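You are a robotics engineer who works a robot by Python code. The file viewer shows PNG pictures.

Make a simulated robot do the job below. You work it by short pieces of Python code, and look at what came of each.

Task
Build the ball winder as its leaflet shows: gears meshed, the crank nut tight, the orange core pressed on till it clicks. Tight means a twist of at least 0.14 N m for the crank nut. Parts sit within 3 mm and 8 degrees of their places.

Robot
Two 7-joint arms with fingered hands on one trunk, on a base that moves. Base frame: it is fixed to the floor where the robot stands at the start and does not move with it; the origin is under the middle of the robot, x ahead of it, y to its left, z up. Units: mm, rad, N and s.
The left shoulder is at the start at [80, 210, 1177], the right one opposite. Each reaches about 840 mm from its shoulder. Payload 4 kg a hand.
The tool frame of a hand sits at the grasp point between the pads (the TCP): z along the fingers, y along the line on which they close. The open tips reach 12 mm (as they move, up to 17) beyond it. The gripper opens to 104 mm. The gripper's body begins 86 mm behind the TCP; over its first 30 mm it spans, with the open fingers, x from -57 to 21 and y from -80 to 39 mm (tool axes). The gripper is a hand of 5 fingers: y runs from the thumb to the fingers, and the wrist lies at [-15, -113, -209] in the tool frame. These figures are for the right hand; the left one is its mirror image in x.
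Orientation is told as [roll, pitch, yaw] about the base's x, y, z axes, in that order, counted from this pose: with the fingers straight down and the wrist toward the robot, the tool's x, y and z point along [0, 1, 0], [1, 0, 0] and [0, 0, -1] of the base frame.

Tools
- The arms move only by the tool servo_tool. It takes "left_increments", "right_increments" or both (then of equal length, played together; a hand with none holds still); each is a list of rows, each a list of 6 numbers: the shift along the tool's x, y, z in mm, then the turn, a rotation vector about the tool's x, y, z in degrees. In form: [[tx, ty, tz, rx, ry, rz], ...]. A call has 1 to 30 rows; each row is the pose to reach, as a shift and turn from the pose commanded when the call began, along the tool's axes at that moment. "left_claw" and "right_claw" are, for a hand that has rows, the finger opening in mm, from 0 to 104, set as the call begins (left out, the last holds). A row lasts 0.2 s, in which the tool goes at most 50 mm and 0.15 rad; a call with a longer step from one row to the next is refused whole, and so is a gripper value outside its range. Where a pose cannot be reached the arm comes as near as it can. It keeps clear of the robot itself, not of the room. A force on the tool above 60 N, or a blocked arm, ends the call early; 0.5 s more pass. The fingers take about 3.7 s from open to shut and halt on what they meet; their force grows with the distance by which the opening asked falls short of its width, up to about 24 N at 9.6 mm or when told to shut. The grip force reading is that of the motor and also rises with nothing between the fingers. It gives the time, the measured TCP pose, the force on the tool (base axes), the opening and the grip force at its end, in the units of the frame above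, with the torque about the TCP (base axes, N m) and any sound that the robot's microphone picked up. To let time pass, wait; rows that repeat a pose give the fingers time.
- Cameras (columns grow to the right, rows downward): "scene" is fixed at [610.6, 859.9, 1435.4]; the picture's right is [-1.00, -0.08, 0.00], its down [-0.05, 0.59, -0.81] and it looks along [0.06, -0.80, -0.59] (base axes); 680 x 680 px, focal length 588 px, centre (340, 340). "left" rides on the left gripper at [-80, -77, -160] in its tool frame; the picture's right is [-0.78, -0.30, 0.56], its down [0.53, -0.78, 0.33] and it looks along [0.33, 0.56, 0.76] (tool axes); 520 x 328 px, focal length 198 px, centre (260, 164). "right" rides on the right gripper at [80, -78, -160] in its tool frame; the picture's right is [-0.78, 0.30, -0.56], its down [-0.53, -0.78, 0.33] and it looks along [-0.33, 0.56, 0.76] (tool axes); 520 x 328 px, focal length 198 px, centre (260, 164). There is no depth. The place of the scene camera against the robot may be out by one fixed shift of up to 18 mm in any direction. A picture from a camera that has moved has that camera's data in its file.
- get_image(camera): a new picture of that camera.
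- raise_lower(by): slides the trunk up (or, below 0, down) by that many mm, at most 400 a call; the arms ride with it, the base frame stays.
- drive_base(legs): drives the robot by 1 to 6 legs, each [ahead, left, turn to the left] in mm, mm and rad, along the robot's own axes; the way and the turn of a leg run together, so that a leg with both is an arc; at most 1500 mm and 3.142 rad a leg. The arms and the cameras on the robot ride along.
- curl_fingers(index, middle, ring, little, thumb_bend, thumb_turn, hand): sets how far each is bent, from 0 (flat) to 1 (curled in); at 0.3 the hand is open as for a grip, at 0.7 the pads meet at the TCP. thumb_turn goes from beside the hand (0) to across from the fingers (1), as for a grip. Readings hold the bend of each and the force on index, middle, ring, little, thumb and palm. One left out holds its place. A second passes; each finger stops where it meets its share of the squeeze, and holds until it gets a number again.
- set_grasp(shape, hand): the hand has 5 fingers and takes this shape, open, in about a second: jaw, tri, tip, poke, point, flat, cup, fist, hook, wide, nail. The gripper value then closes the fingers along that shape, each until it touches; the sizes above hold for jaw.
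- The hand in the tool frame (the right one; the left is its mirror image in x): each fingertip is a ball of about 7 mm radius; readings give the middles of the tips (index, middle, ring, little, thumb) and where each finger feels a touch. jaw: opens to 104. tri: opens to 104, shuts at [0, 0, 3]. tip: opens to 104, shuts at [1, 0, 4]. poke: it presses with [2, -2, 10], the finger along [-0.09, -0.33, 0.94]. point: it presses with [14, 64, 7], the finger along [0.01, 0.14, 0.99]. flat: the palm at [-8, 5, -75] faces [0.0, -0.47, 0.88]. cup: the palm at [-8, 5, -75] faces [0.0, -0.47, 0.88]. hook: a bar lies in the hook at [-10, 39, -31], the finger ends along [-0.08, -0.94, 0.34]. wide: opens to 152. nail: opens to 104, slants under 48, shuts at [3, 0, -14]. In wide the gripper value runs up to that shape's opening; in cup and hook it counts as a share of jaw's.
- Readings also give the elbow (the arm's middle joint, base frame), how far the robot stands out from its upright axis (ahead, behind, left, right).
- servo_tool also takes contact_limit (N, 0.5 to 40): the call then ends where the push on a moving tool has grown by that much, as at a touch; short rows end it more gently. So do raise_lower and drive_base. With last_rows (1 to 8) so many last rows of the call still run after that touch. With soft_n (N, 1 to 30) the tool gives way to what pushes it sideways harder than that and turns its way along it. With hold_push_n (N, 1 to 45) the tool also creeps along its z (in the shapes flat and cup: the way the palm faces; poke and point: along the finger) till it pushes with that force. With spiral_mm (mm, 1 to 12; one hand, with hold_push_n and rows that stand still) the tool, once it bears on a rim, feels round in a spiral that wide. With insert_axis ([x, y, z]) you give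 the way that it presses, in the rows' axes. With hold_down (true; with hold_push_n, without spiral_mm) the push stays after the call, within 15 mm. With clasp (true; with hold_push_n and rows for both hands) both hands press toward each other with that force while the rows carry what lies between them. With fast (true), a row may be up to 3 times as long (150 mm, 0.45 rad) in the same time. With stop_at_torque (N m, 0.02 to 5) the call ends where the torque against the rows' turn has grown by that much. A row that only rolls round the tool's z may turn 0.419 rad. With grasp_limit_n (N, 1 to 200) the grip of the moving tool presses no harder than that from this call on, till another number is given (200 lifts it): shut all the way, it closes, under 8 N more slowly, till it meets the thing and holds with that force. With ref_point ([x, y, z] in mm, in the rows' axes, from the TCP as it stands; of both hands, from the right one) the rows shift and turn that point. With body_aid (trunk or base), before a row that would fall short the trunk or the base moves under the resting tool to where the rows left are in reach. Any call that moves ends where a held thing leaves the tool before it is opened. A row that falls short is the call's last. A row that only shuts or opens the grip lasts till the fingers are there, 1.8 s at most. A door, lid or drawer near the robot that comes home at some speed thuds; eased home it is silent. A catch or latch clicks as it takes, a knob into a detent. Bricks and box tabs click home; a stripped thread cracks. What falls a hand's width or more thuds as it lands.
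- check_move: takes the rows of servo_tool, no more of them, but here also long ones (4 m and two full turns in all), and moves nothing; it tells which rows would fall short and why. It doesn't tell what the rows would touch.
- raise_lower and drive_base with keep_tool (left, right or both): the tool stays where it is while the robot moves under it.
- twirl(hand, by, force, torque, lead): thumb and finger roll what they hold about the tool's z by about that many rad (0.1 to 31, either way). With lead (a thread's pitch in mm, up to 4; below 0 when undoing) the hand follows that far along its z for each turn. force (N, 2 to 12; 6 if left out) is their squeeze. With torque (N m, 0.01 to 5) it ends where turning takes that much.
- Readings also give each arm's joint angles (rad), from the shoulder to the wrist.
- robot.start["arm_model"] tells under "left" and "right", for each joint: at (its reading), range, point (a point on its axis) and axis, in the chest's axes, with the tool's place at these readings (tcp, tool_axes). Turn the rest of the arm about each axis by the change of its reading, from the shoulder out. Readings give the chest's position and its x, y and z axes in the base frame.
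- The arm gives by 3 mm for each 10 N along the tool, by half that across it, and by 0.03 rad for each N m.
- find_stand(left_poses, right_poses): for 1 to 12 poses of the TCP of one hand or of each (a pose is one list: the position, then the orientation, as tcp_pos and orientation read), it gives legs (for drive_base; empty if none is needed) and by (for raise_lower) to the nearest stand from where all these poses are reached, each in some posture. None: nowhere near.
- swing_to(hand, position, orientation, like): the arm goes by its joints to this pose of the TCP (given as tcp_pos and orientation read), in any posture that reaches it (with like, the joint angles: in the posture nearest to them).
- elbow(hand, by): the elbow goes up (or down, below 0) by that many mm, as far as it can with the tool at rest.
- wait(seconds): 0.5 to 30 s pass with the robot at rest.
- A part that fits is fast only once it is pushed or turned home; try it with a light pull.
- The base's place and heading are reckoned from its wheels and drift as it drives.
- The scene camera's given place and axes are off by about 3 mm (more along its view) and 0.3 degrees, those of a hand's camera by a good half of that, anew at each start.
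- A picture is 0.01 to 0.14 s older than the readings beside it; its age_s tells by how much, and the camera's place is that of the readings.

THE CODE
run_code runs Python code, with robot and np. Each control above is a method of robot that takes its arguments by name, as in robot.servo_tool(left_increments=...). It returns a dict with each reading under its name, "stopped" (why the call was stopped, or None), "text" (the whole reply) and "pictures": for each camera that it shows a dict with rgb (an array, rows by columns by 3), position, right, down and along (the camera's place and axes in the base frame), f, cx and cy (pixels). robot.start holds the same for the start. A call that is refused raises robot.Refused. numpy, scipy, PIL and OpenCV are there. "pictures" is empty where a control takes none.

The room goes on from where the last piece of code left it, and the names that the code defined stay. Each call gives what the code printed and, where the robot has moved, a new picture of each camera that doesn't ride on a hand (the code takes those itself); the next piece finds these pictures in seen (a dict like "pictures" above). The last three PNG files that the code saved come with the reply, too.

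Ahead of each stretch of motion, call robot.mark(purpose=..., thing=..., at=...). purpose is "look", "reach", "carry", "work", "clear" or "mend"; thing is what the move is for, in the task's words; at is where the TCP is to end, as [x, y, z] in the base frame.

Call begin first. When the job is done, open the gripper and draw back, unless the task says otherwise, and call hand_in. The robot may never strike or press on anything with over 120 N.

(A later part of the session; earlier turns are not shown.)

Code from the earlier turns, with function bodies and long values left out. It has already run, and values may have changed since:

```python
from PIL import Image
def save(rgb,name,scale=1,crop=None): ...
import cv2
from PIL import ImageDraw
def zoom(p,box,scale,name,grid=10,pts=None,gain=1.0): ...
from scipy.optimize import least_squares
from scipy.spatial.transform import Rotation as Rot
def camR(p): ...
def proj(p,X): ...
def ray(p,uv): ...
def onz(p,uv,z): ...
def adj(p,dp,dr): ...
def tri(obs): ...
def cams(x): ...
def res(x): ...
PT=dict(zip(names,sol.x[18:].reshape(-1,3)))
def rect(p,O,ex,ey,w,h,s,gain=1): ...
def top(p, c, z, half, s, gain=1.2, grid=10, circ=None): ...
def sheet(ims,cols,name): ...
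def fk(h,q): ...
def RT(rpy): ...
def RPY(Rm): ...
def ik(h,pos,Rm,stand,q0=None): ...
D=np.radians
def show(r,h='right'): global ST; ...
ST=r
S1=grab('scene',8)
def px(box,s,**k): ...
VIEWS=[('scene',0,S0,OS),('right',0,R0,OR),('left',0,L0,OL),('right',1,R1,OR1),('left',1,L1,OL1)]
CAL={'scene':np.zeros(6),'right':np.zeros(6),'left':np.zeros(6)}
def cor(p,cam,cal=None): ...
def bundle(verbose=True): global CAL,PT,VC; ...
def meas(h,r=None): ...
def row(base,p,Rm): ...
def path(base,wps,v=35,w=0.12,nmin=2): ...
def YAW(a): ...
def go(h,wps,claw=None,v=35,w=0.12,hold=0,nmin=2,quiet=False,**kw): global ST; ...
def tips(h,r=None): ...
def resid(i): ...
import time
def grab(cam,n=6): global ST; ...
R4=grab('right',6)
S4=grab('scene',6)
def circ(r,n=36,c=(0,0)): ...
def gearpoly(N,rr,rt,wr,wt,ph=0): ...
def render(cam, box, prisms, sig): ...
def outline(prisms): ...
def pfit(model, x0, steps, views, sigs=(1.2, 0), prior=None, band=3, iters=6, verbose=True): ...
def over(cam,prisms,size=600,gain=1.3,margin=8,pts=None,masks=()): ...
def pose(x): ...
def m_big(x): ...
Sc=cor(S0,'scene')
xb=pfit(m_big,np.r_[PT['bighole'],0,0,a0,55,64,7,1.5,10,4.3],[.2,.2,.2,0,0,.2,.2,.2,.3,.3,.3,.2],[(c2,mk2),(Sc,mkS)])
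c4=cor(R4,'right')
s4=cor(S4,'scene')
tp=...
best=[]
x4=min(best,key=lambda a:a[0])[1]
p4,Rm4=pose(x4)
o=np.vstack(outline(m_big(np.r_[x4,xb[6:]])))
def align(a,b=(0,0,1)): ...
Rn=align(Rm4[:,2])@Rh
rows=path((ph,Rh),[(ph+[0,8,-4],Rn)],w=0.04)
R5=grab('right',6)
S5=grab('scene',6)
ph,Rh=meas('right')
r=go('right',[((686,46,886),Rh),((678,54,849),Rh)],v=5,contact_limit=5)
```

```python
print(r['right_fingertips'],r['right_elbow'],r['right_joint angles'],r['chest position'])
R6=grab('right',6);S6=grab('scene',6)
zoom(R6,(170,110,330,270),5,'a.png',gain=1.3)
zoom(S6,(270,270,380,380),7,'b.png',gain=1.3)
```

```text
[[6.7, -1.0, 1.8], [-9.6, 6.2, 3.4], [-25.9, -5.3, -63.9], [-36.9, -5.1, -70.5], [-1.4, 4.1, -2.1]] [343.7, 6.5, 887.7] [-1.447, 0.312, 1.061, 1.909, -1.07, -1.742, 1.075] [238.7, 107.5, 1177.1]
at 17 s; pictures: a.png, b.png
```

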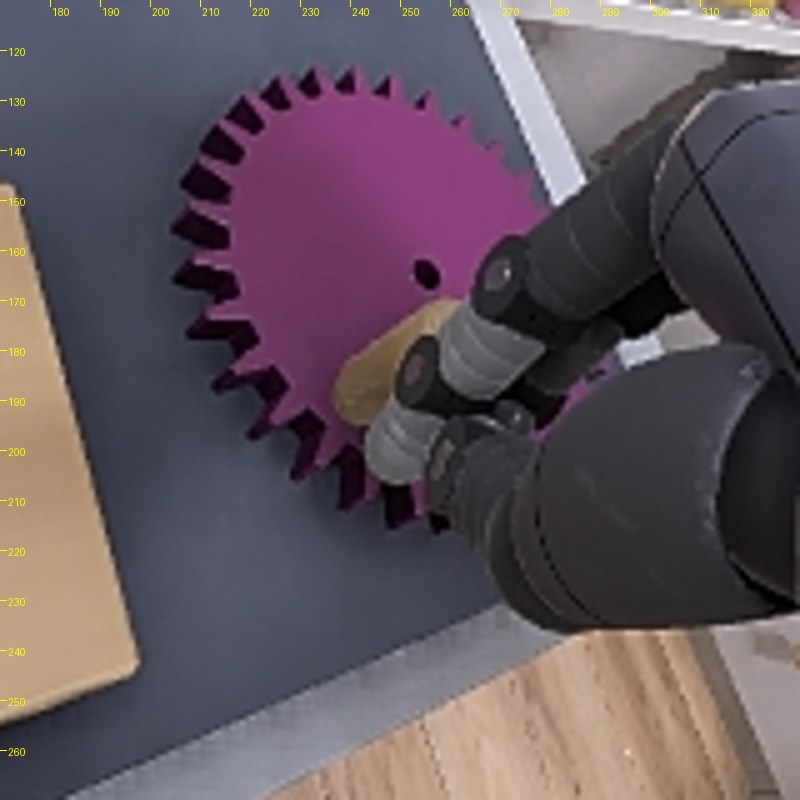

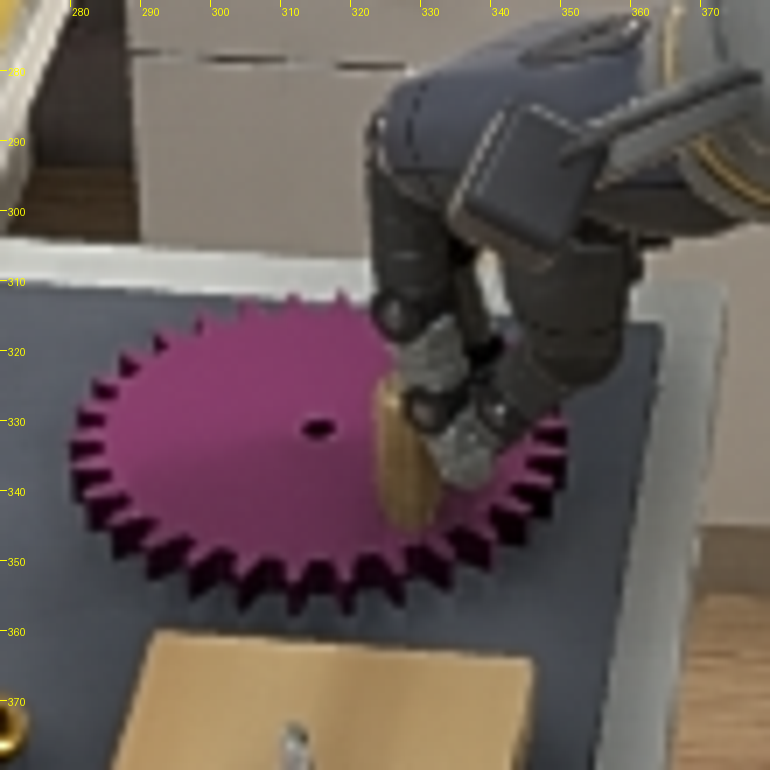

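```python
c6=cor(R6,'right');s6=cor(S6,'scene')
h6=tri([(c6,(255.4,164.8)),(s6,(315.5,331.1))]);print(h6, onz(c6,(255.4,164.8),824.2),onz(s6,(315.5,331.1),824.2))
k6=onz(s6,(328.5,343),824.2);a6=np.degrees(np.arctan2(*(k6-h6)[[1,0]]));print(k6,a6)
t6=onz(c6,(208.4,161.6),824.2);a7=np.degrees(np.arctan2(*(t6-h6)[[1,0]]));a6=a7+12*round((a6-a7)/12);print(a6)
mk6=[[(235,186),(257,168),(264,166),(268,156),(305,130),(335,130),(335,245),(262,240),(254,209),(243,206),(236,194)]]
ms6=[[(322,280),(360,280),(360,328),(346,333),(338,342),(333,347),(322,347)]]
x6=pfit(m_big,np.r_[h6,0,0,a6,xb[6:]],[.2,.2,.2,.2,.2,.2]+[0]*6,[(c6,mk6),(s6,ms6)])
for vv in ([(c6,mk6)],[(s6,ms6)]): pfit(m_big,np.r_[x6[:2],824.1,0,0,x6[5:]],[.2,.2,0,0,0,.2]+[0]*6,vv,sigs=(0,))
rk=np.linalg.norm((PT['handle']-PT['bighole'])[:2]);print(rk)
knob=x6[:2]+rk*np.array([np.cos(D(x6[5])),np.sin(D(x6[5]))]);ph,Rh=meas('right');print(knob,Rh.T@(np.r_[knob,864]-ph))
Rg=RT(D([0,-14,x6[5]-180]));pg=np.r_[knob,842]-Rg@np.array([0,1.7,3.7]);print(pg)
wps=[(ph+Rh@[0,-12,0]+[0,0,8],Rh),(ph+Rh@[0,-14,0]+[0,0,34],RT(D([0,-10,-48]))),(pg+[0,0,44],Rg)]
print(robot.check_move(right_increments=path((ph,Rh),wps,v=10)+[row((ph,Rh),pg,Rg)])['text'])
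```

```text
[726.66  10.93 827.21] [727.41   8.29 824.2 ] [727.49   6.36 824.2 ]
[701.06  40.12 824.2 ] 131.24431983596625
125.4936994202551
fit [726.81   9.08 825.3    0.01   0.48 126.36  54.45  63.32   6.03   2.3   10.6    4.12] sd [0.02 0.04 0.05 0.04 0.04 0.02] rms 5.8
fit [727.23   8.35 824.1    0.     0.   126.48  54.45  63.32   6.03   2.3   10.6    4.12] sd [0.02 0.02 0.02] rms 5.2
fit [727.37   7.05 824.1    0.     0.   126.66  54.45  63.32   6.03   2.3   10.6    4.12] sd [0.04 0.04 0.04] rms 5.8
45.32956963991106
[699.94  45.58] [ 9.22 22.01 -9.96]
[698.43  47.63 845.18]
every row is in reach
right fingertips at the last pose, as now bent (base frame): [[704.0, 52.0, 842.0], [695.0, 36.0, 843.0], [667.0, 49.0, 906.0], [656.0, 43.0, 911.0], [700.0, 44.0, 847.0]]
at 17 s; pictures: scene
```

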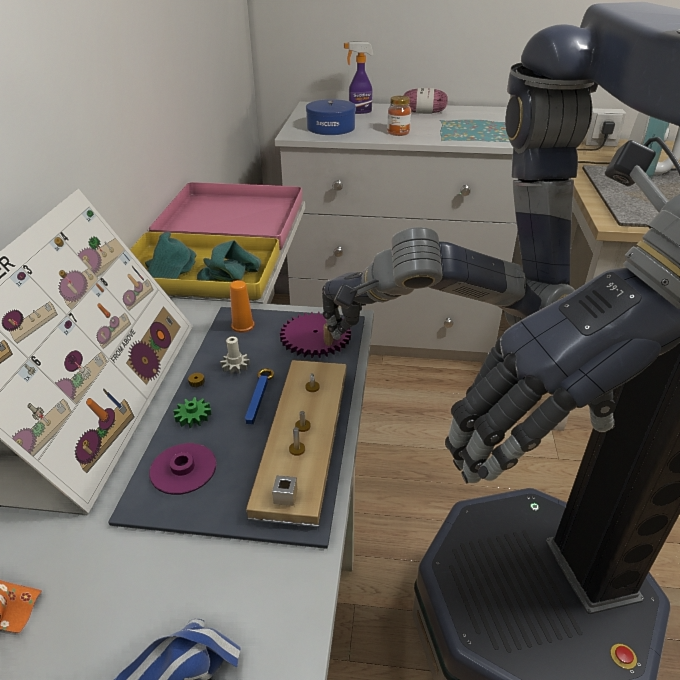

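```python
def hand(r,h='right'): print('tips',[r[h+'_fingertips'][i] for i in (0,1,4)],'touch',r.get(h+'_touch'))
knob=np.array([727.3,7.4])+rk*np.array([np.cos(D(126.5)),np.sin(D(126.5))])
Rg=RT(D([0,-14,-53.5]));pg=np.r_[knob,842]-Rg@np.array([0,1.7,3.7])
robot.mark(purpose='mend',thing='crank gear',at=list(pg))
r=go('right',[(ph+Rh@[0,-13,0]+[0,0,10],Rh),(ph+Rh@[0,-14,0]+[0,0,34],RT(D([0,-10,-48]))),(pg+[0,0,36],Rg)],v=10,w=0.06,claw=32)
hand(r)
R7=grab('right',6);c7=cor(R7,'right')
zoom(R7,(170,110,330,270),5,'a.png',gain=1.3,pts=[proj(c7,np.r_[knob,864]),proj(c7,[727.3,7.4,824.1])])
```

```text
t 19.3 stopped None | pos [699.8, 46.9, 879.9] rpy [ -0.23 -14.04 -53.23] F [0.0, -1.4, -0.1] M [0.02, 0.01, 0.02] w 34.0 g 0.0 ff [0.1, 0.1, 0.0, 0.0, 0.0, 0.0]
tips [[8.4, 22.9, 3.4], [-9.2, 23.0, 4.2], [-0.6, -24.3, 3.2]] touch None
at 19 s; pictures: scene, a.png
```

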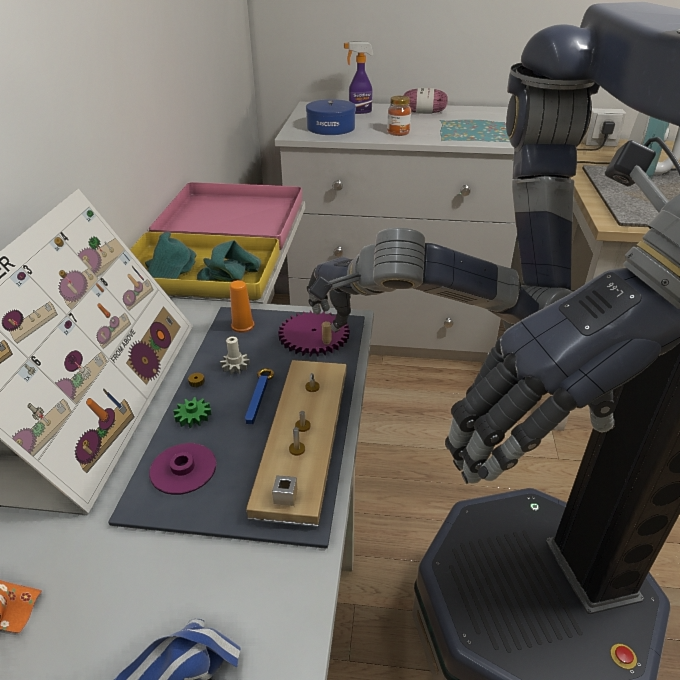

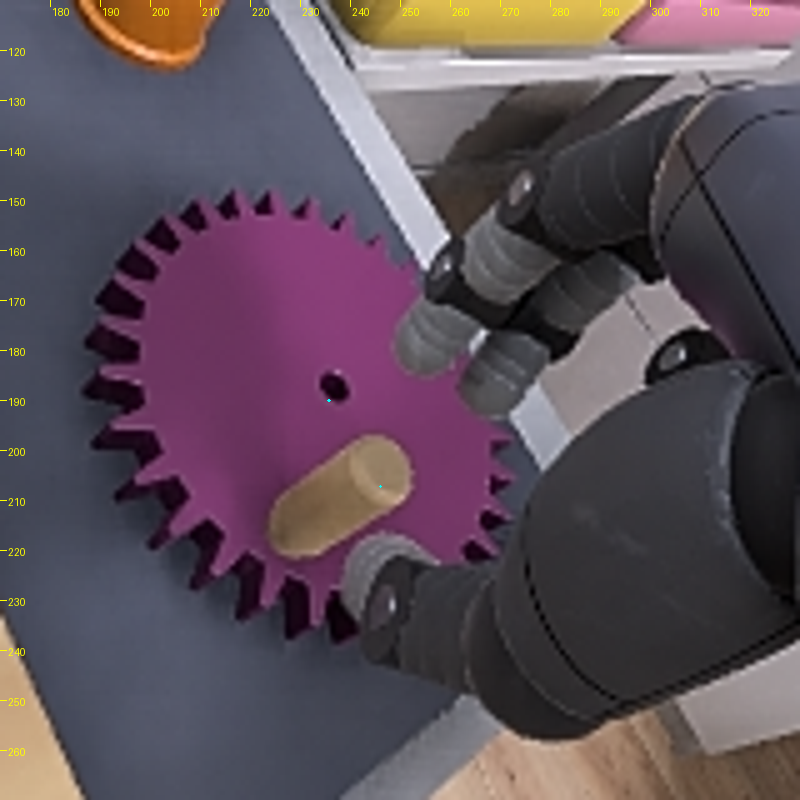

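```python
h7=onz(c7,(236.8,187.2),824.2);k7=onz(c7,(246.2,204),863.8);print(h7,k7)
ya=np.degrees(np.arctan2(*(h7-k7)[[1,0]]));print(ya)
Rg=RT(D([0,-14,ya]));pg=np.r_[k7[:2],842]-Rg@np.array([0,1.5,3.7])
r=go('right',[(pg,Rg)],v=14)
r=robot.servo_tool(right_increments=[[0]*6]*4,right_claw=0,grasp_limit_n=10);show(r);hand(r)
time.sleep(1);R8=grab('right',6);show(ST);hand(ST)
zoom(R8,(170,110,330,270),4,'a.png',gain=1.3)
```

```text
[730.26   3.27 824.2 ] [703.23  41.19 863.8 ]
-54.5108588627775
t 20.7 stopped None | pos [701.7, 41.7, 846.0] rpy [  0.23 -14.04 -54.72] F [-0.8, 0.1, 0.0] M [0.02, 0.0, 0.0] w 34.0 g 0.1 ff [0.1, 0.0, 0.0, 0.0, 0.0, 0.0]
t 23.2 stopped None | pos [701.7, 41.8, 846.2] rpy [  0.23 -13.92 -54.72] F [-0.5, 0.1, 0.3] M [0.01, 0.02, -0.03] w 10.4 g 7.1 ff [3.7, 1.8, 0.0, 0.1, 5.9, 0.0]
tips [[8.6, 11.5, 3.7], [-8.3, 10.7, 2.9], [-0.1, -12.7, 3.1]] touch [[5.9, 6.9, 2.1], [-5.6, 7.5, 1.9], None, None, [-0.3, -7.0, 4.9]]
t 23.2 stopped None | pos [701.7, 41.8, 846.2] rpy [  0.23 -13.92 -54.72] F [-0.5, 0.1, 0.3] M [0.01, 0.02, -0.03] w 10.4 g 7.1 ff [3.7, 1.8, 0.0, 0.1, 5.9, 0.0]
tips [[8.6, 11.5, 3.7], [-8.3, 10.7, 2.9], [-0.1, -12.7, 3.1]] touch [[5.9, 6.9, 2.1], [-5.6, 7.5, 1.9], None, None, [-0.3, -7.0, 4.9]]
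at 23 s; pictures: scene, a.png
```

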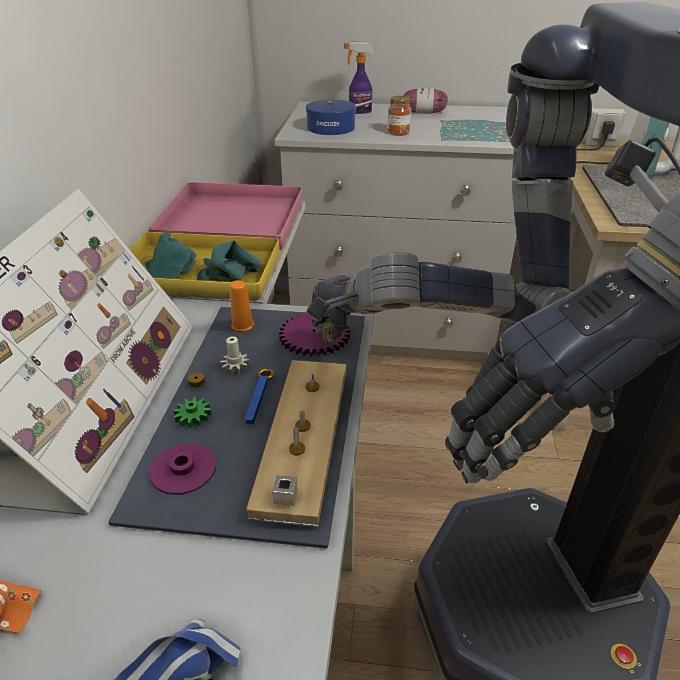

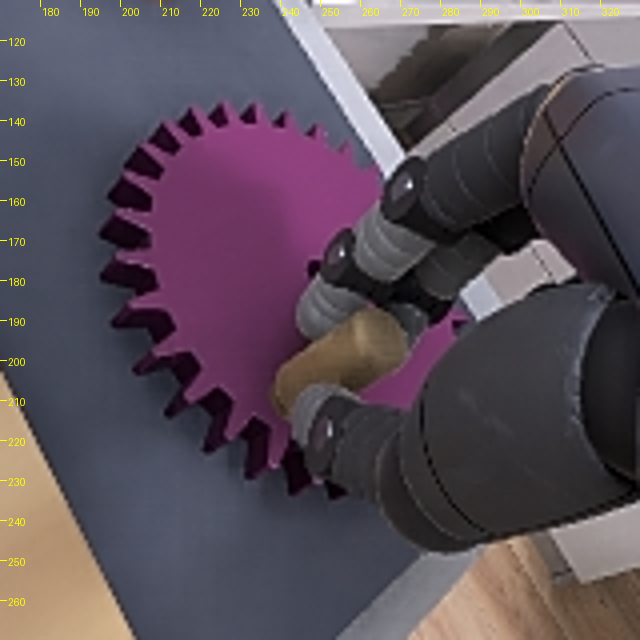

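```python
robot.mark(purpose='carry',thing='crank gear',at=[682,204,870])
ph,Rh=meas('right')
r=go('right',[(ph+[0,0,22],Rh)],v=5);hand(r)
time.sleep(1);R9=grab('right',6);S9=grab('scene',6);show(ST);hand(ST)
zoom(R9,(170,110,330,270),4,'a.png',gain=1.3)
zoom(S9,(265,270,375,380),6,'b.png',gain=1.3)
```

```text
t 24.9 stopped None | pos [702.7, 41.8, 867.4] rpy [  0.23 -13.81 -54.83] F [0.4, 0.6, -1.6] M [0.07, 0.05, 0.0] w 9.7 g 10.3 ff [5.5, 3.8, 0.1, 0.0, 8.8, 0.0]
tips [[8.6, 11.5, 3.7], [-8.3, 10.7, 2.9], [0.0, -11.7, 1.5]] touch [[5.3, 8.0, 2.7], [-4.9, 8.3, 2.1], None, None, [0.0, -7.5, 3.9]]
t 24.9 stopped None | pos [702.7, 41.8, 867.4] rpy [  0.23 -13.81 -54.83] F [0.4, 0.6, -1.6] M [0.07, 0.05, 0.0] w 9.7 g 10.3 ff [5.5, 3.8, 0.1, 0.0, 8.8, 0.0]
tips [[8.6, 11.5, 3.7], [-8.3, 10.7, 2.9], [0.0, -11.7, 1.5]] touch [[5.3, 8.0, 2.7], [-4.9, 8.3, 2.1], None, None, [0.0, -7.5, 3.9]]
at 25 s; pictures: scene, a.png, b.png
```

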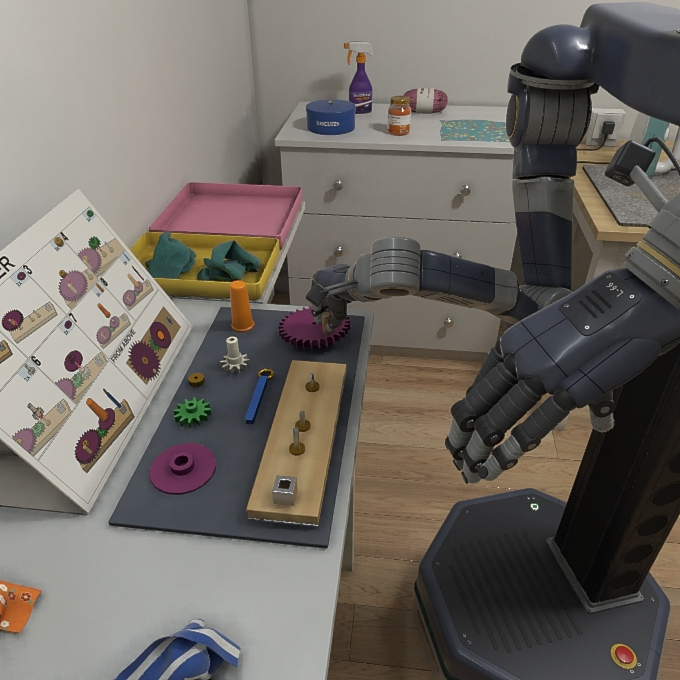

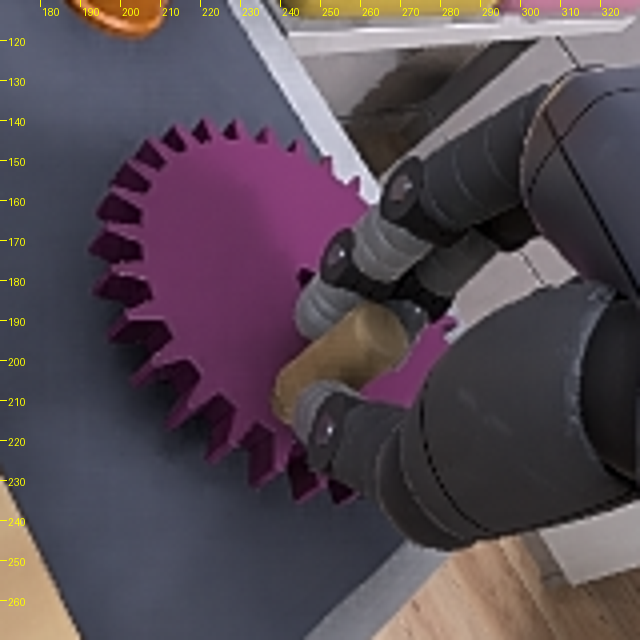

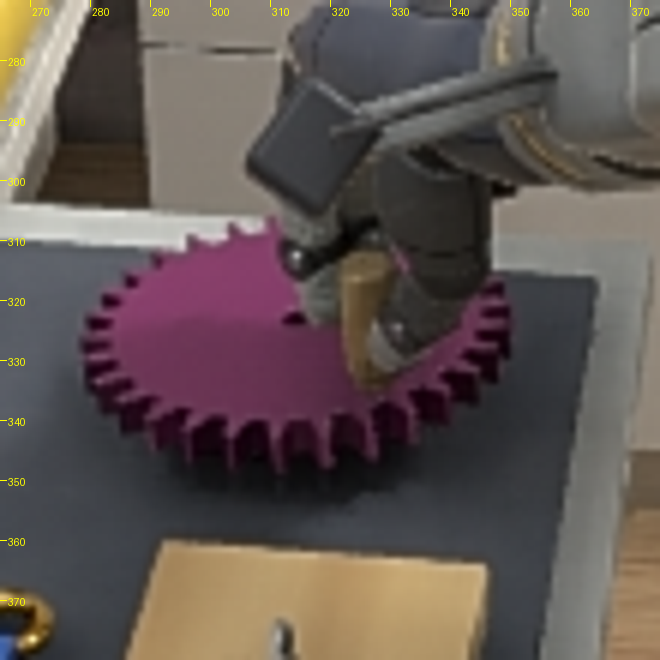

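```python
c9=cor(R9,'right');s9=cor(S9,'scene')
mk9=[[(237,204),(245,195),(243,184),(243,175),(251,174),(253,166),(263,160),(266,148),(305,125),(335,125),(335,250),(262,245),(247,228),(243,217),(238,215)]]
ms9=[[(305,270),(360,270),(360,312),(347,315),(341,326),(331,336),(322,336),(321,325),(314,325),(311,312),(305,300)]]
x9=pfit(m_big,np.r_[730,4,841,4,3,125.5,xb[6:]],[.2,.2,.2,.2,.2,.2]+[0]*6,[(c9,mk9),(s9,ms9)],sigs=(2,1,0))
x9r=pfit(m_big,x9,[.2,.2,.2,.2,.2,.2]+[0]*6,[(c9,mk9)],sigs=(0,))
def inhand(x,st,h='right'):
    p,Rm=pose(x);ph,Rh=meas(h,st);return Rh.T@(p-ph),Rh.T@Rm
def tcp_for(G,p,Rm):
    Rh=Rm@G[1].T;return np.asarray(p,float)-Rh@G[0],Rh
def unpose(p,Rm):
    A=align(Rm[:,2]);return np.r_[p,-np.degrees(Rot.from_matrix(A).as_rotvec())[:2],np.degrees(Rot.from_matrix(A@Rm).as_rotvec()[2])]
def held(G,st,h='right'):
    ph,Rh=meas(h,st);return unpose(ph+Rh@G[0],Rh@G[1])
def RZ(a): return Rot.from_euler('z',a,degrees=True).as_matrix()
G=inhand(x9,R9['st']);print(G[0])
T=tcp_for(G,np.r_[PT['p1'][:2],863.3+10+9],RZ(150));print(T[0],np.degrees(RPY(T[1])))
ph,Rh=meas('right')
T1=tcp_for(G,[726,40,878],RZ(131));T2=tcp_for(G,[720,105,888],RZ(141))
print(robot.check_move(right_increments=path((ph,Rh),[T1,T2,T],v=18,w=.06)+[row((ph,Rh),T[0]-[0,0,35],T[1])])['text'])
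sheet([over(c9,m_big(x9),600,masks=mk9),over(s9,m_big(x9),600,masks=ms9)],2,'a.png')
```

```text
fit [725.35   3.71 841.19   5.93   2.   122.51  54.45  63.32   6.03   2.3   10.6    4.12] sd [0.06 0.11 0.13 0.1  0.11 0.06] rms 11.2
fit [724.69   4.08 843.4    6.39   4.48 122.42  54.45  63.32   6.03   2.3   10.6    4.12] sd [0.07 0.16 0.17 0.12 0.12 0.06] rms 9.5
[-3.56 36.65 35.99]
[673.88 198.17 903.63] [ -1.66 -19.8  -26.79]
every row is in reach
right fingertips at the last pose, as now bent (base frame): [[687.0, 201.0, 868.0], [678.0, 185.0, 870.0], [638.0, 190.0, 930.0], [630.0, 181.0, 934.0], [663.0, 203.0, 862.0]]
at 25 s; pictures: scene, a.png
```

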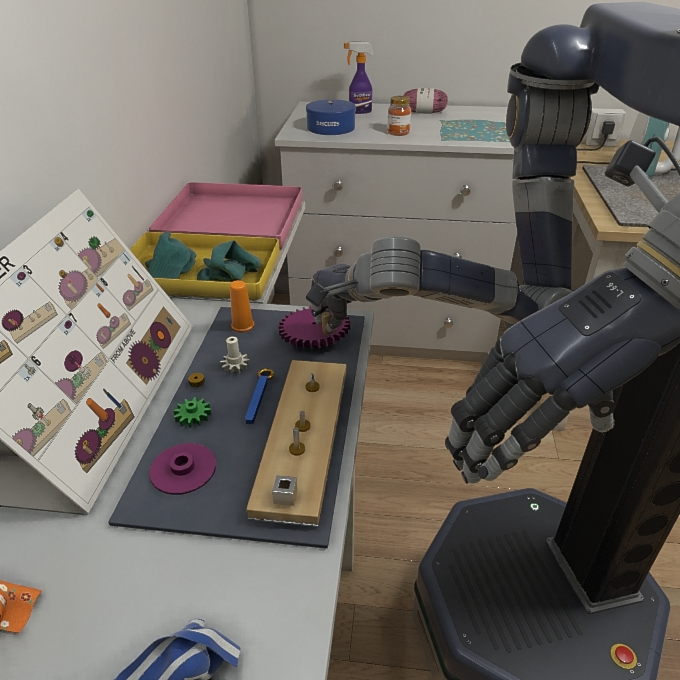

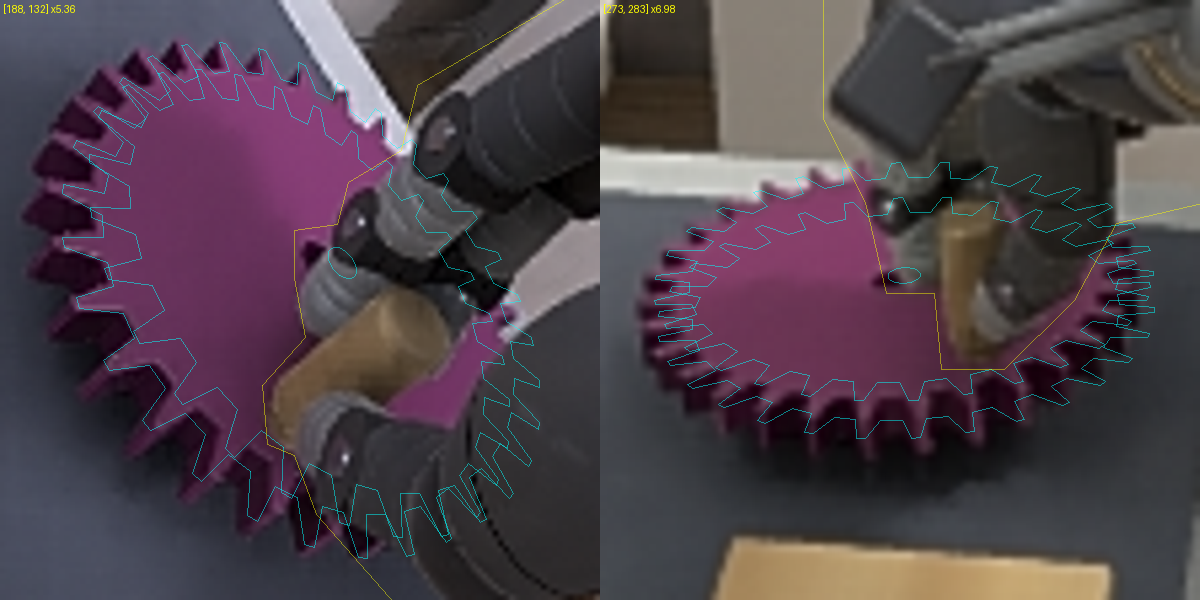

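```python
h9=tri([(c9,(246.8,179.8)),(s9,(314.3,323.2))]);print(h9)
S6DOF=[.2,.2,.2,.2,.2,.2]
x9=pfit(m_big,np.r_[h9,3,3,125.5,xb[6:]],S6DOF+[0]*6,[(c9,mk9),(s9,ms9)],sigs=(0.7,0),iters=8)
x9r=pfit(m_big,x9,S6DOF+[0]*6,[(c9,mk9)],sigs=(0,))
G=inhand(x9,R9['st']);print(G[0])
sheet([over(c9,m_big(x9),500),over(s9,m_big(x9),500)],2,'a.png')
```

```text
[727.57  20.56 851.16]
fit [727.05  13.72 846.19   3.55   4.83 127.    54.45  63.32   6.03   2.3   10.6    4.12] sd [0.04 0.06 0.06 0.06 0.05 0.04] rms 7.8
fit [727.79  11.12 843.18   3.59   4.5  127.28  54.45  63.32   6.03   2.3   10.6    4.12] sd [0.05 0.09 0.11 0.08 0.07 0.04] rms 7.5
[ 3.62 30.85 29.43]
at 25 s; pictures: a.png
```

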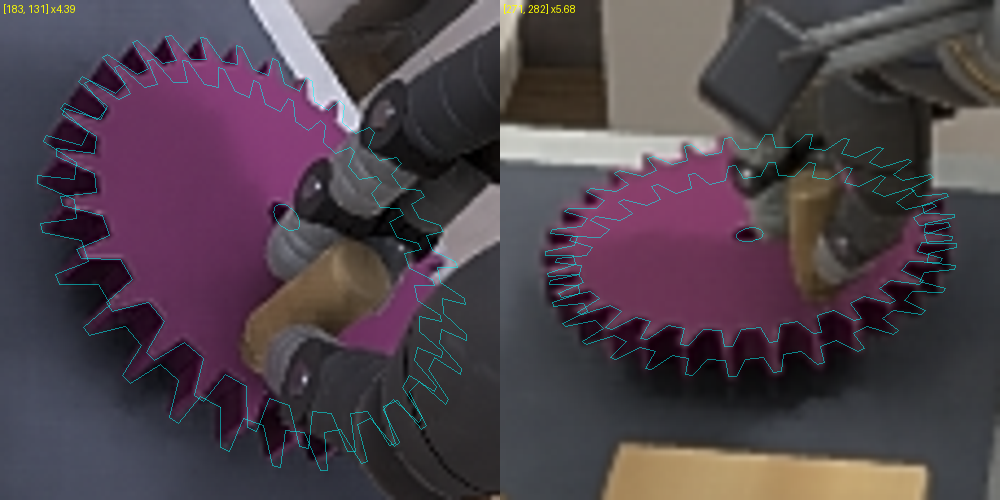

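```python
def pfit(model,x0,steps,views,sigs=(1.0,0),prior=None,band=3,iters=8,verbose=True):
    x=np.array(x0,float);steps=np.array(steps,float);free=np.nonzero(steps)[0];n=len(x)
    def vis(cam,masks,uv):
        H_,W_=cam['rgb'].shape[:2];m=np.ones((H_,W_),np.uint8)
        for pl in masks: cv2.fillPoly(m,[np.round(np.array(pl)).astype(np.int32)],0)
        ok=(uv[:,0]>0)&(uv[:,0]<W_-1)&(uv[:,1]>0)&(uv[:,1]<H_-1)
        ok[ok]=m[uv[ok,1].astype(int),uv[ok,0].astype(int)]>0;return ok
    oks=[vis(c,m,proj(c,np.vstack(outline(model(x))))) for c,m in views]
    gv=lambda x:np.concatenate([proj(c,np.vstack(outline(model(x))))[ok].ravel() for (c,m),ok in zip(views,oks)])
    E=np.eye(n)[free]*steps[free][:,None];g0=gv(x)
    Jg=np.array([gv(x+e)-g0 for e in E]).T
    _,sv,Vt=np.linalg.svd(Jg,full_matrices=False)
    Dr=np.array([v*min(0.5/(abs(Jg@v).max()+1e-9),15) for v in Vt])@E
    for sg in sigs:
        D_=[]
        for cam,masks in views:
            uv=proj(cam,np.vstack(outline(model(x))));H_,W_=cam['rgb'].shape[:2]
            box=np.r_[np.maximum(np.floor(uv.min(0))-8,0),np.minimum(np.ceil(uv.max(0))+8,[W_,H_])].astype(int)
            I=np.asarray(cam['rgb'],np.float32)
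            if sg: I=cv2.GaussianBlur(I,(0,0),sg)
            s=np.hypot(sg,cam.get('sig',0.4))
            F=render(cam,box,model(x),0.4)
            cov=F[...,[0]+[i for i in range(1,F.shape[2]) if (i-1)%4<2]]
            m=cv2.dilate((cov.max(-1)<0.97).astype(np.uint8),cv2.getStructuringElement(cv2.MORPH_ELLIPSE,(2*band-1+2*int(sg),)*2))
            for pl in masks: cv2.fillPoly(m,[np.round(np.array(pl)-box[:2]-.5).astype(np.int32)],0)
            m=m>0;yy,xx=np.nonzero(m);I=I[box[1]:box[3],box[0]:box[2]][m]
            I=I+1.0*(I-I.mean(1,keepdims=True))
            D_.append((cam,box,s,m,I,(xx-xx.mean())/xx.std(),(yy-yy.mean())/yy.std()))
        def rs(x,Ws=None):
            out=[];md=model(x)
            for i,(cam,box,s,m,I,xx,yy) in enumerate(D_):
                F=render(cam,box,md,s)[m].astype(float)
                A=np.c_[F,F[:,:2]*xx[:,None],F[:,:2]*yy[:,None],F[:,0]*xx*xx,F[:,0]*yy*yy,F[:,0]*xx*yy]
                w=np.ones(len(A)) if Ws is None else Ws[i]
                Aw=A*w[:,None];c=np.linalg.solve(Aw.T@Aw+1e-3*np.eye(A.shape[1]),Aw.T@(I*w[:,None]))
                out.append(A@c-I)
            return out
        Ws=None
        for it in range(iters):
            for _ in range(2 if Ws is None else 1):
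                r0=rs(x,Ws);Ws=[]
                for r_ in r0:
                    e=np.linalg.norm(r_,axis=1);Ws.append(1/np.sqrt(1+(e/(3*np.median(e)+6))**2))
            fl=lambda rr:np.concatenate([(a*w[:,None]).ravel() for a,w in zip(rr,Ws)])
            r0=fl(rs(x,Ws))
            J=np.array([(fl(rs(x+d,Ws))-fl(rs(x-d,Ws)))/2 for d in Dr]).T
            s2=np.mean(r0**2)*6;Hh=J.T@J/s2;g=J.T@r0/s2
            if prior is not None:
                Jp=(Dr/np.array(prior,float)).T;Hh=Hh+Jp.T@Jp;g=g+Jp.T@((x-np.array(x0))/np.array(prior,float))
            dx=-np.linalg.solve(Hh+1e-4*np.eye(len(free)),g);dx*=min(1.2,3/max(abs(dx).max(),1e-9))
            x+=dx@Dr
            if abs(dx).max()<0.05: break
    pfit.rms=float(np.sqrt(np.mean(r0**2)))
    if verbose: print('fit',x[:max(free)+1],'sd',np.sqrt(np.diag(Dr.T@np.linalg.inv(Hh+1e-6*np.eye(len(free)))@Dr))[free],'rms',round(pfit.rms,1))
    return x
x9=pfit(m_big,np.r_[729,6,840,3.5,4,126.5,xb[6:]],S6DOF+[0]*6,[(c9,mk9),(s9,ms9)])
x9r=pfit(m_big,x9,S6DOF+[0]*6,[(c9,mk9)],sigs=(0,))
G=inhand(x9,R9['st']);print(G[0])
sheet([over(c9,m_big(x9),500),over(s9,m_big(x9),500)],2,'a.png')
```

```text
fit [728.14  10.72 843.47   2.98   4.78 127.49] sd [0.06 0.14 0.13 0.08 0.06 0.04] rms 8.8
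fit [728.91   8.25 839.59   3.29   3.35 127.71] sd [0.07 0.16 0.19 0.08 0.1  0.04] rms 7.7
[ 2.77 33.19 32.81]
at 25 s; pictures: a.png
```

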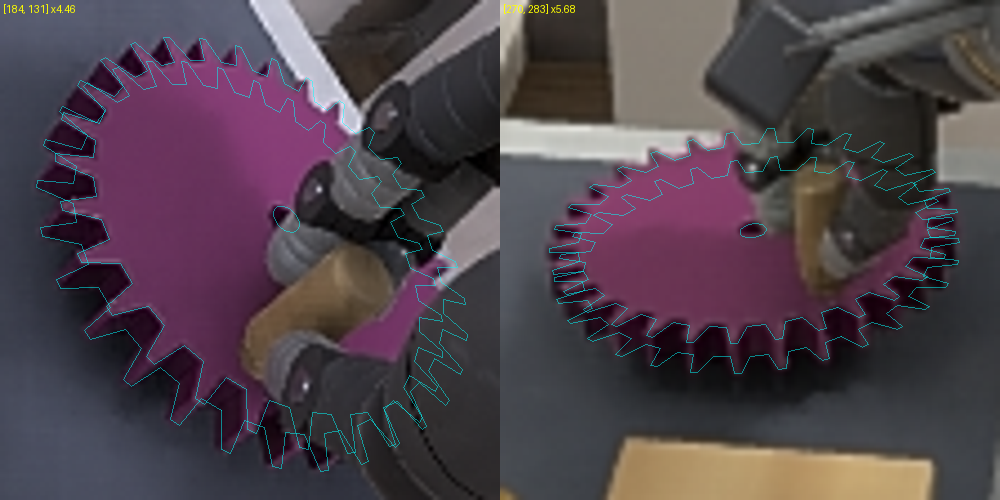

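```python
G=inhand(x9r,R9['st'])
T=tcp_for(G,np.r_[PT['p1'][:2],863.3+10+8],RZ(150))
T1=tcp_for(G,[726,30,876],RZ(131));T2=tcp_for(G,[720,105,887],RZ(141))
r=go('right',[T1,T2,T],v=16,w=.05);hand(r)
Ra=grab('right',6);Sa=grab('scene',6);La=grab('left',6)
ca=cor(Ra,'right');sa=cor(Sa,'scene');la=cor(La,'left')
xa=np.r_[held(G,Ra['st']),xb[6:]];print(xa)
zoom(Ra,(0,0,520,328),2.6,'r.png',grid=50,pts=[proj(ca,v) for v in PT.values()],gain=1.2)
sheet([over(ca,m_big(xa),600,margin=20),over(sa,m_big(xa),600,margin=20)],2,'a.png')
```

```text
t 28.1 stopped None | pos [672.3, 195.6, 905.0] rpy [  0.69 -18.45 -32.43] F [-0.5, 0.1, -1.0] M [0.06, 0.07, 0.01] w 10.1 g 10.0 ff [6.2, 3.3, 0.0, 0.0, 9.3, 0.0]
tips [[9.5, 10.0, 3.7], [-8.3, 10.7, 2.9], [0.0, -11.7, 1.5]] touch [[6.3, 6.5, 3.0], [-4.6, 7.8, 1.5], None, None, [0.4, -6.9, 3.7]]
[711.26 173.7  880.74  -0.36   0.2  150.23  54.45  63.32   6.03   2.3   10.6    4.12]
at 28 s; pictures: scene, r.png, a.png
```

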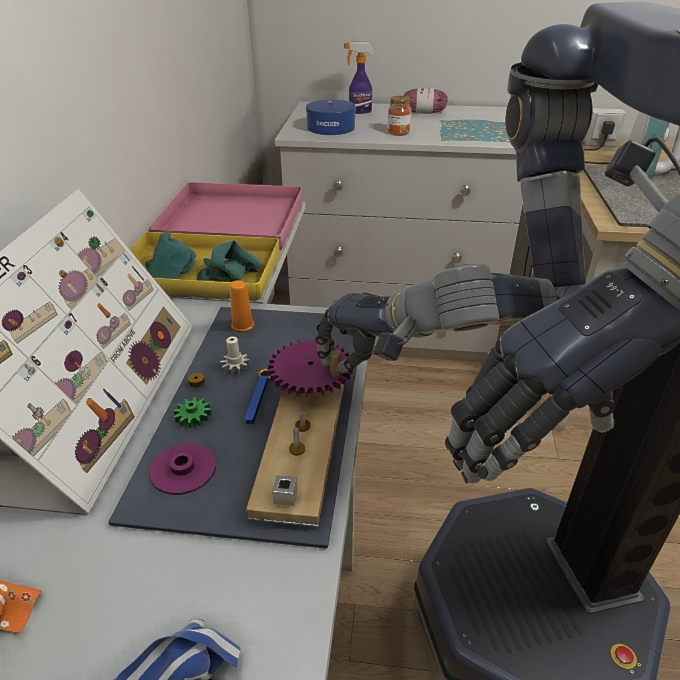

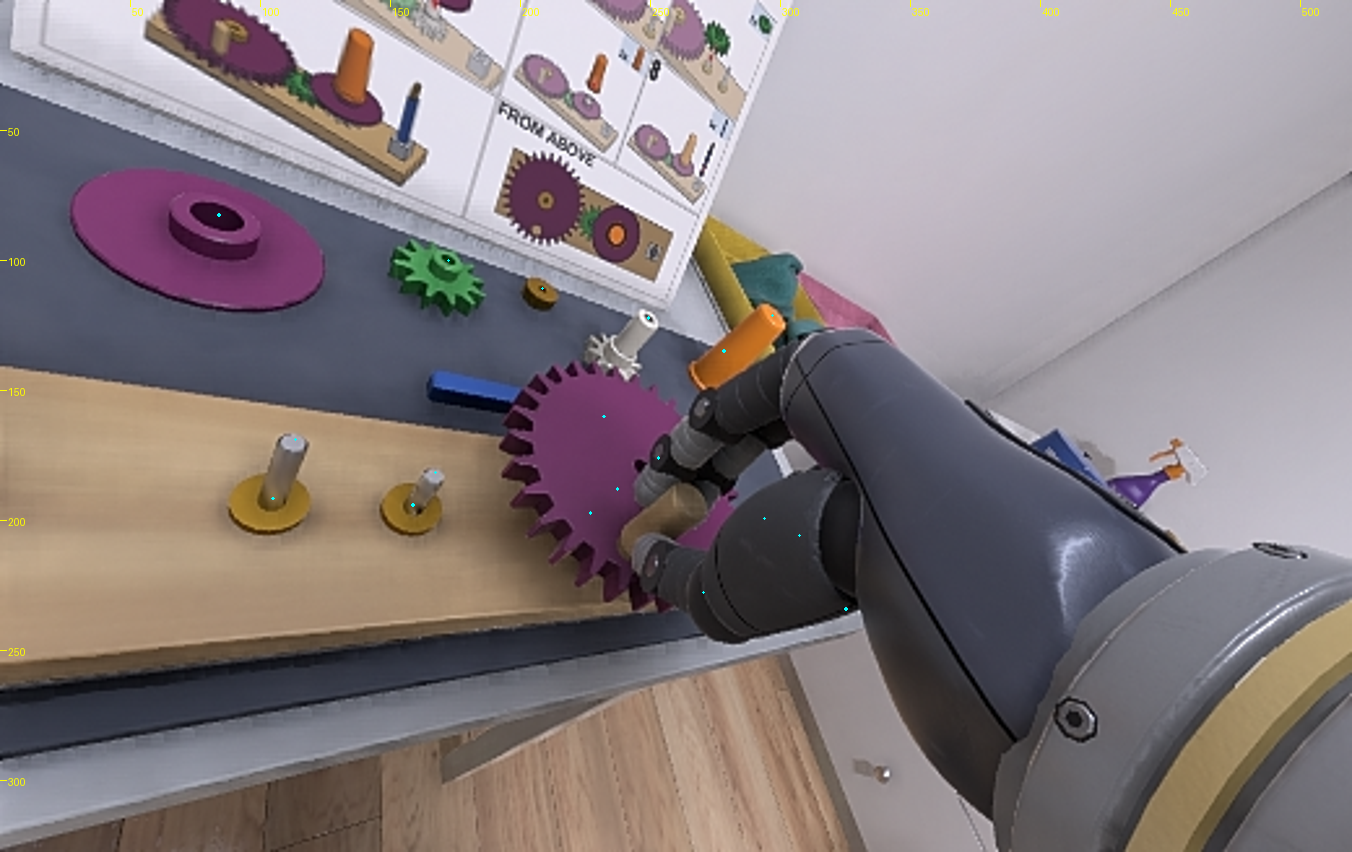

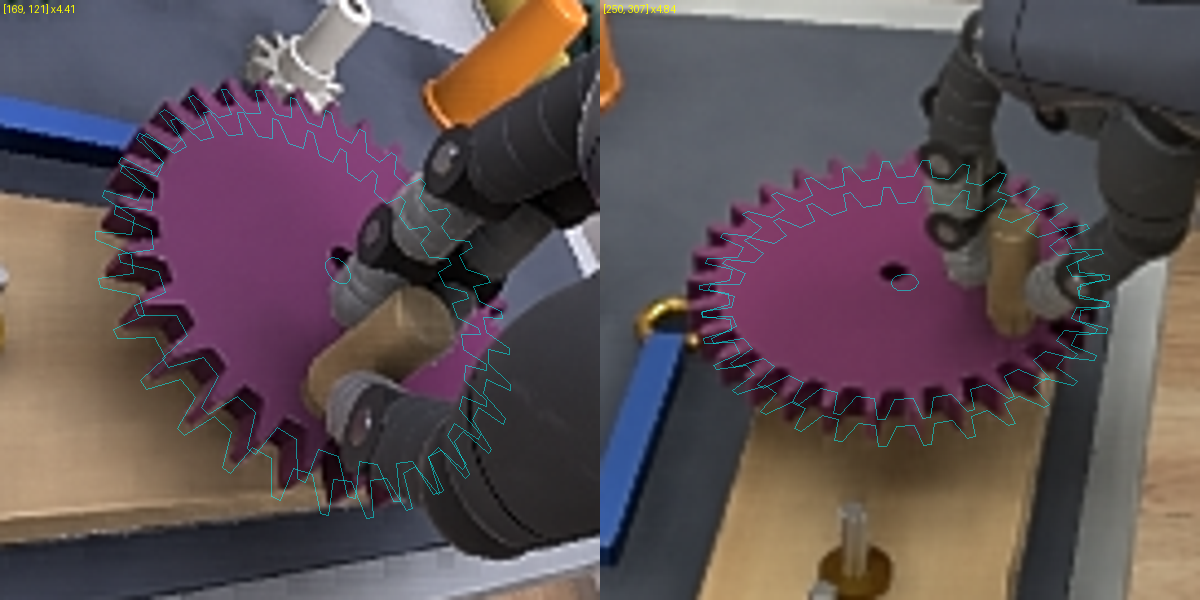

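```python
def picks(cam,keys,name,half=14,s=10,cols=5,gain=1.3):
    ims=[];B={}
    for k in keys:
        u=np.round(proj(cam,PT[k])).astype(int);box=(u[0]-half,u[1]-half,u[0]+half,u[1]+half)
        im=Image.fromarray(np.clip(cam['rgb']*gain,0,255).astype(np.uint8)).crop(box).resize((2*half*s,)*2,Image.BICUBIC)
        ImageDraw.Draw(im).text((3,3),k,fill=(255,255,0));i=len(ims);ims.append(im)
        B[k]=(box[0]-i%cols*2*half,box[1]-i//cols*2*half)
    sheet(ims,cols,name)
    return lambda **kw:{k:(B[k][0]+v[0]/s,B[k][1]+v[1]/s) for k,v in kw.items()}
pk=picks(ca,['w2','p2','w3','p3','disc','green','nut','white','core'],'a.png',half=19,s=8)
sheet([over(la,m_big(xa),700,margin=10)],1,'b.png')
```

```text
at 28 s; pictures: a.png, b.png
```

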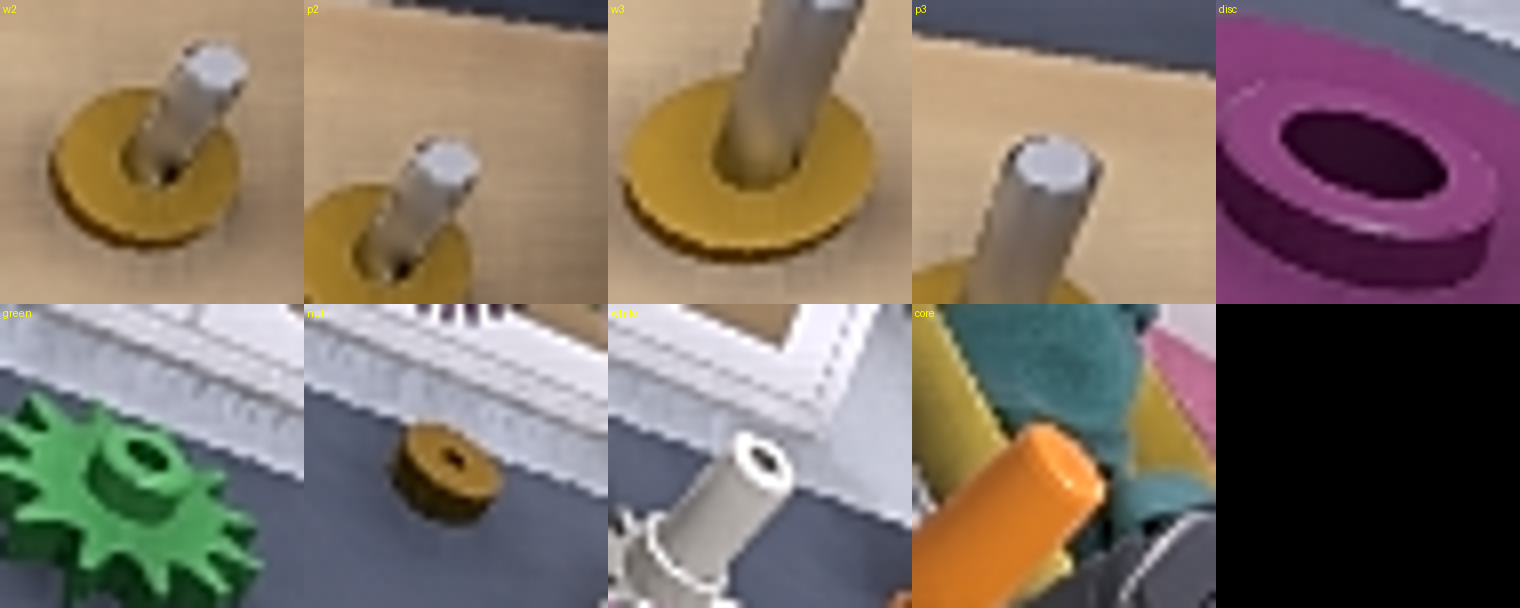

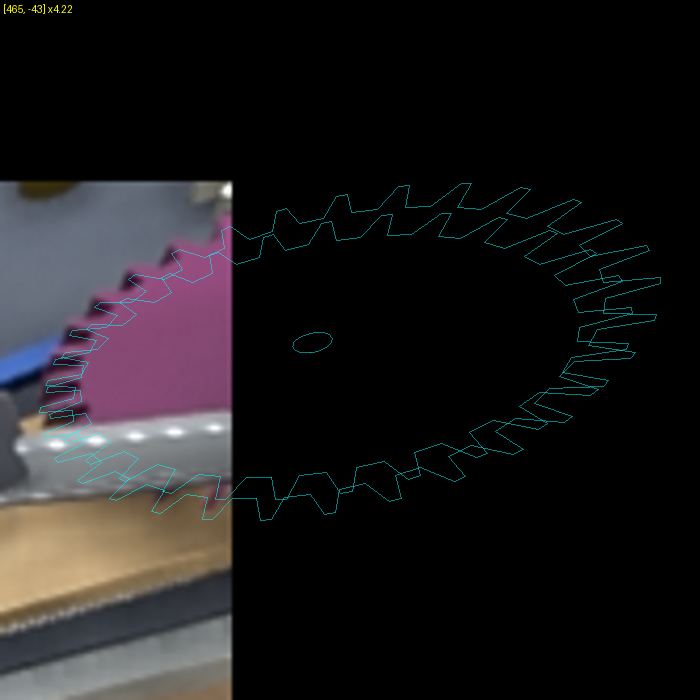

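```python
ORa=pk(w2=(149,160),p2=(447,161),w3=(754,159),p3=(1054,164),disc=(1366,153),green=(149,454),nut=(454,459),white=(764,459),core=(1067,460))
VIEWS.append(('right',1,Ra,ORa))
PVS=np.array([.8,.8,.8,.002,.002,.002])
def bundle(verbose=True):
    global CAL,PT,VC
    cnt={}
    for v in VIEWS:
        for k in v[3]: cnt[k]=cnt.get(k,0)+1
    names=[k for k in cnt if cnt[k]>1];nv=len(VIEWS);o=21+6*nv;ix={k:i for i,k in enumerate(names)}
    def cs(x):
        cal={'scene':x[0:6],'right':x[6:12],'left':x[12:18]};out=[]
        for i,(c,e,p,O) in enumerate(VIEWS):
            q=cor(p,c,cal)
            if e==0 and c!='scene':
                dr=np.array([0,0,x[20]]);q=adj(q,np.array([x[18],x[19],0])+np.cross(dr,q['position']-[240,105,0]),dr)
            if c!='scene': q=adj(q,x[21+6*i:24+6*i],x[24+6*i:27+6*i])
            out.append(q)
        return out,cal
    def res(x):
        C,_=cs(x);P=x[o:].reshape(-1,3);r=[]
        for q,(c,e,p,O) in zip(C,VIEWS):
            ii=[i for i,k in enumerate(names) if k in O]
            r.append(((proj(q,P[ii])-np.array([O[names[i]] for i in ii]))/(0.3 if c=='left' else 0.2)).ravel())
        r+=[x[0:3]/10,x[3:6]/0.005,x[6:9]/1.7,x[9:12]/0.003,x[12:15]/1.7,x[15:18]/0.003,x[18:20]/5,x[20:21]/0.01,(x[21:o].reshape(-1,6)/PVS).ravel()]
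        g=lambda k:P[ix[k]]
        r+=[(g('w%d'%i)-g('p%d'%i))[:2]/0.15 for i in(1,2,3)]+[np.array([g('w1')[2]-g('w2')[2],g('w2')[2]-g('w3')[2]])/0.2]
        return np.concatenate(r)
    P0=[tri([(cor(p,c),O[k]) for c,e,p,O in VIEWS if k in O]) for k in names]
    sc=np.r_[np.tile([1,1,1,.002,.002,.002],3),1,1,.002,np.tile([1,1,1,.002,.002,.002],nv),np.ones(3*len(names))]
    s=least_squares(res,np.r_[np.zeros(o),np.ravel(P0)],x_scale=sc,loss='soft_l1',f_scale=2)
    VC,CAL=cs(s.x);PT.update(dict(zip(names,s.x[o:].reshape(-1,3))))
    if verbose:
        print('cost',s.cost,'odo',s.x[18:21]*[1,1,1000])
        for c in CAL: print(c,CAL[c]*[1,1,1,1000,1000,1000])
        print(s.x[21:o].reshape(-1,6)*[1,1,1,1000,1000,1000])
        print('; '.join(f'{k} {PT[k]}' for k in names))
bundle()
ca=VC[-1];sa=cor(Sa,'scene');la=dict(VC[4]);la['rgb']=La['rgb'];la['sig']=0.9
ha=tri([(ca,(246.6,179.8)),(sa,(310.3,363.2))]);print(ha)
mka=mk9+[[(222,120),(250,120),(250,147),(222,139)],[(180,145),(201,148),(198,161),(180,160)]]
msa=[[(314,320),(334,320),(343,350),(352,345),(375,345),(352,375),(340,378),(328,378),(314,360)]]
mla=[[(460,45),(478,48),(478,57),(521,53),(521,100),(460,100)],[(508,0),(521,0),(521,8),(508,8)]]
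xa=pfit(m_big,np.r_[ha,0,0,152,xb[6:]],S6DOF+[0]*6,[(ca,mka),(sa,msa),(la,mla)])
for vv in ([(ca,mka)],[(sa,msa)]): pfit(m_big,xa,S6DOF+[0]*6,vv,sigs=(0,))
sheet([over(ca,m_big(xa),500),over(sa,m_big(xa),500),over(la,m_big(xa),500)],3,'a.png')
```

```text
cost 42.469647834682654 odo [-5.19 -2.15 -2.35]
scene [-5.84  1.33  5.86  2.17  1.13  3.62]
right [-0.02 -0.56  1.54  0.66  0.85 -1.  ]
left [ 0.37  0.76 -1.11  0.32 -0.6  -0.63]
[[-0.   -0.    0.   -0.   -0.    0.  ]
 [ 0.15 -0.18  0.06 -0.12 -1.89 -0.21]
 [-0.27  0.13  0.12  0.5  -1.28  0.08]
 [ 0.03  0.24 -0.11  0.68 -0.33 -0.44]
 [ 0.04 -0.18 -0.04 -0.74  0.7   0.15]
 [-0.43  0.2  -0.05 -0.26  1.37  1.2 ]
 [ 0.45 -0.19  0.05  0.86  0.9  -0.04]]
bighole [716.07   5.83 823.41]; handle [683.65  37.5  862.59]; core [864.59 -15.92 900.13]; white [852.69  99.95 865.74]; ring [796.41 125.14 817.94]; bc1 [754.5  106.63 834.46]; bc2 [665.61 110.94 835.03]; w1 [713.33 173.55 837.61]; p1 [713.36 173.46 862.22]; w2 [717.38 258.05 837.57]; p2 [717.39 258.05 862.17]; m1 [921.11 -78.44 810.15]; m2 [641.99 -63.87 811.97]; nut [904.68 149.65 823.72]; green [891.17 221.79 831.83]; disc [875.51 326.94 826.24]; w3 [719.49 302.99 837.45]; p3 [719.53 302.97 873.78]; sock [722.88 382.99 858.16]; bc3 [768.78 405.36 833.44]; bc4 [679.14 409.02 832.81]
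[715.42 171.53 881.26]
fit [714.83 172.2  881.8   -0.57  -0.42 150.88] sd [0.04 0.06 0.07 0.06 0.05 0.03] rms 8.0
fit [714.12 172.79 882.56  -0.45  -0.29 150.75] sd [0.11 0.11 0.16 0.11 0.09 0.06] rms 8.9
fit [714.53 174.69 883.87  -0.62  -0.01 150.54] sd [0.11 0.59 0.48 0.08 0.08 0.05] rms 6.9
at 28 s; pictures: a.png
```

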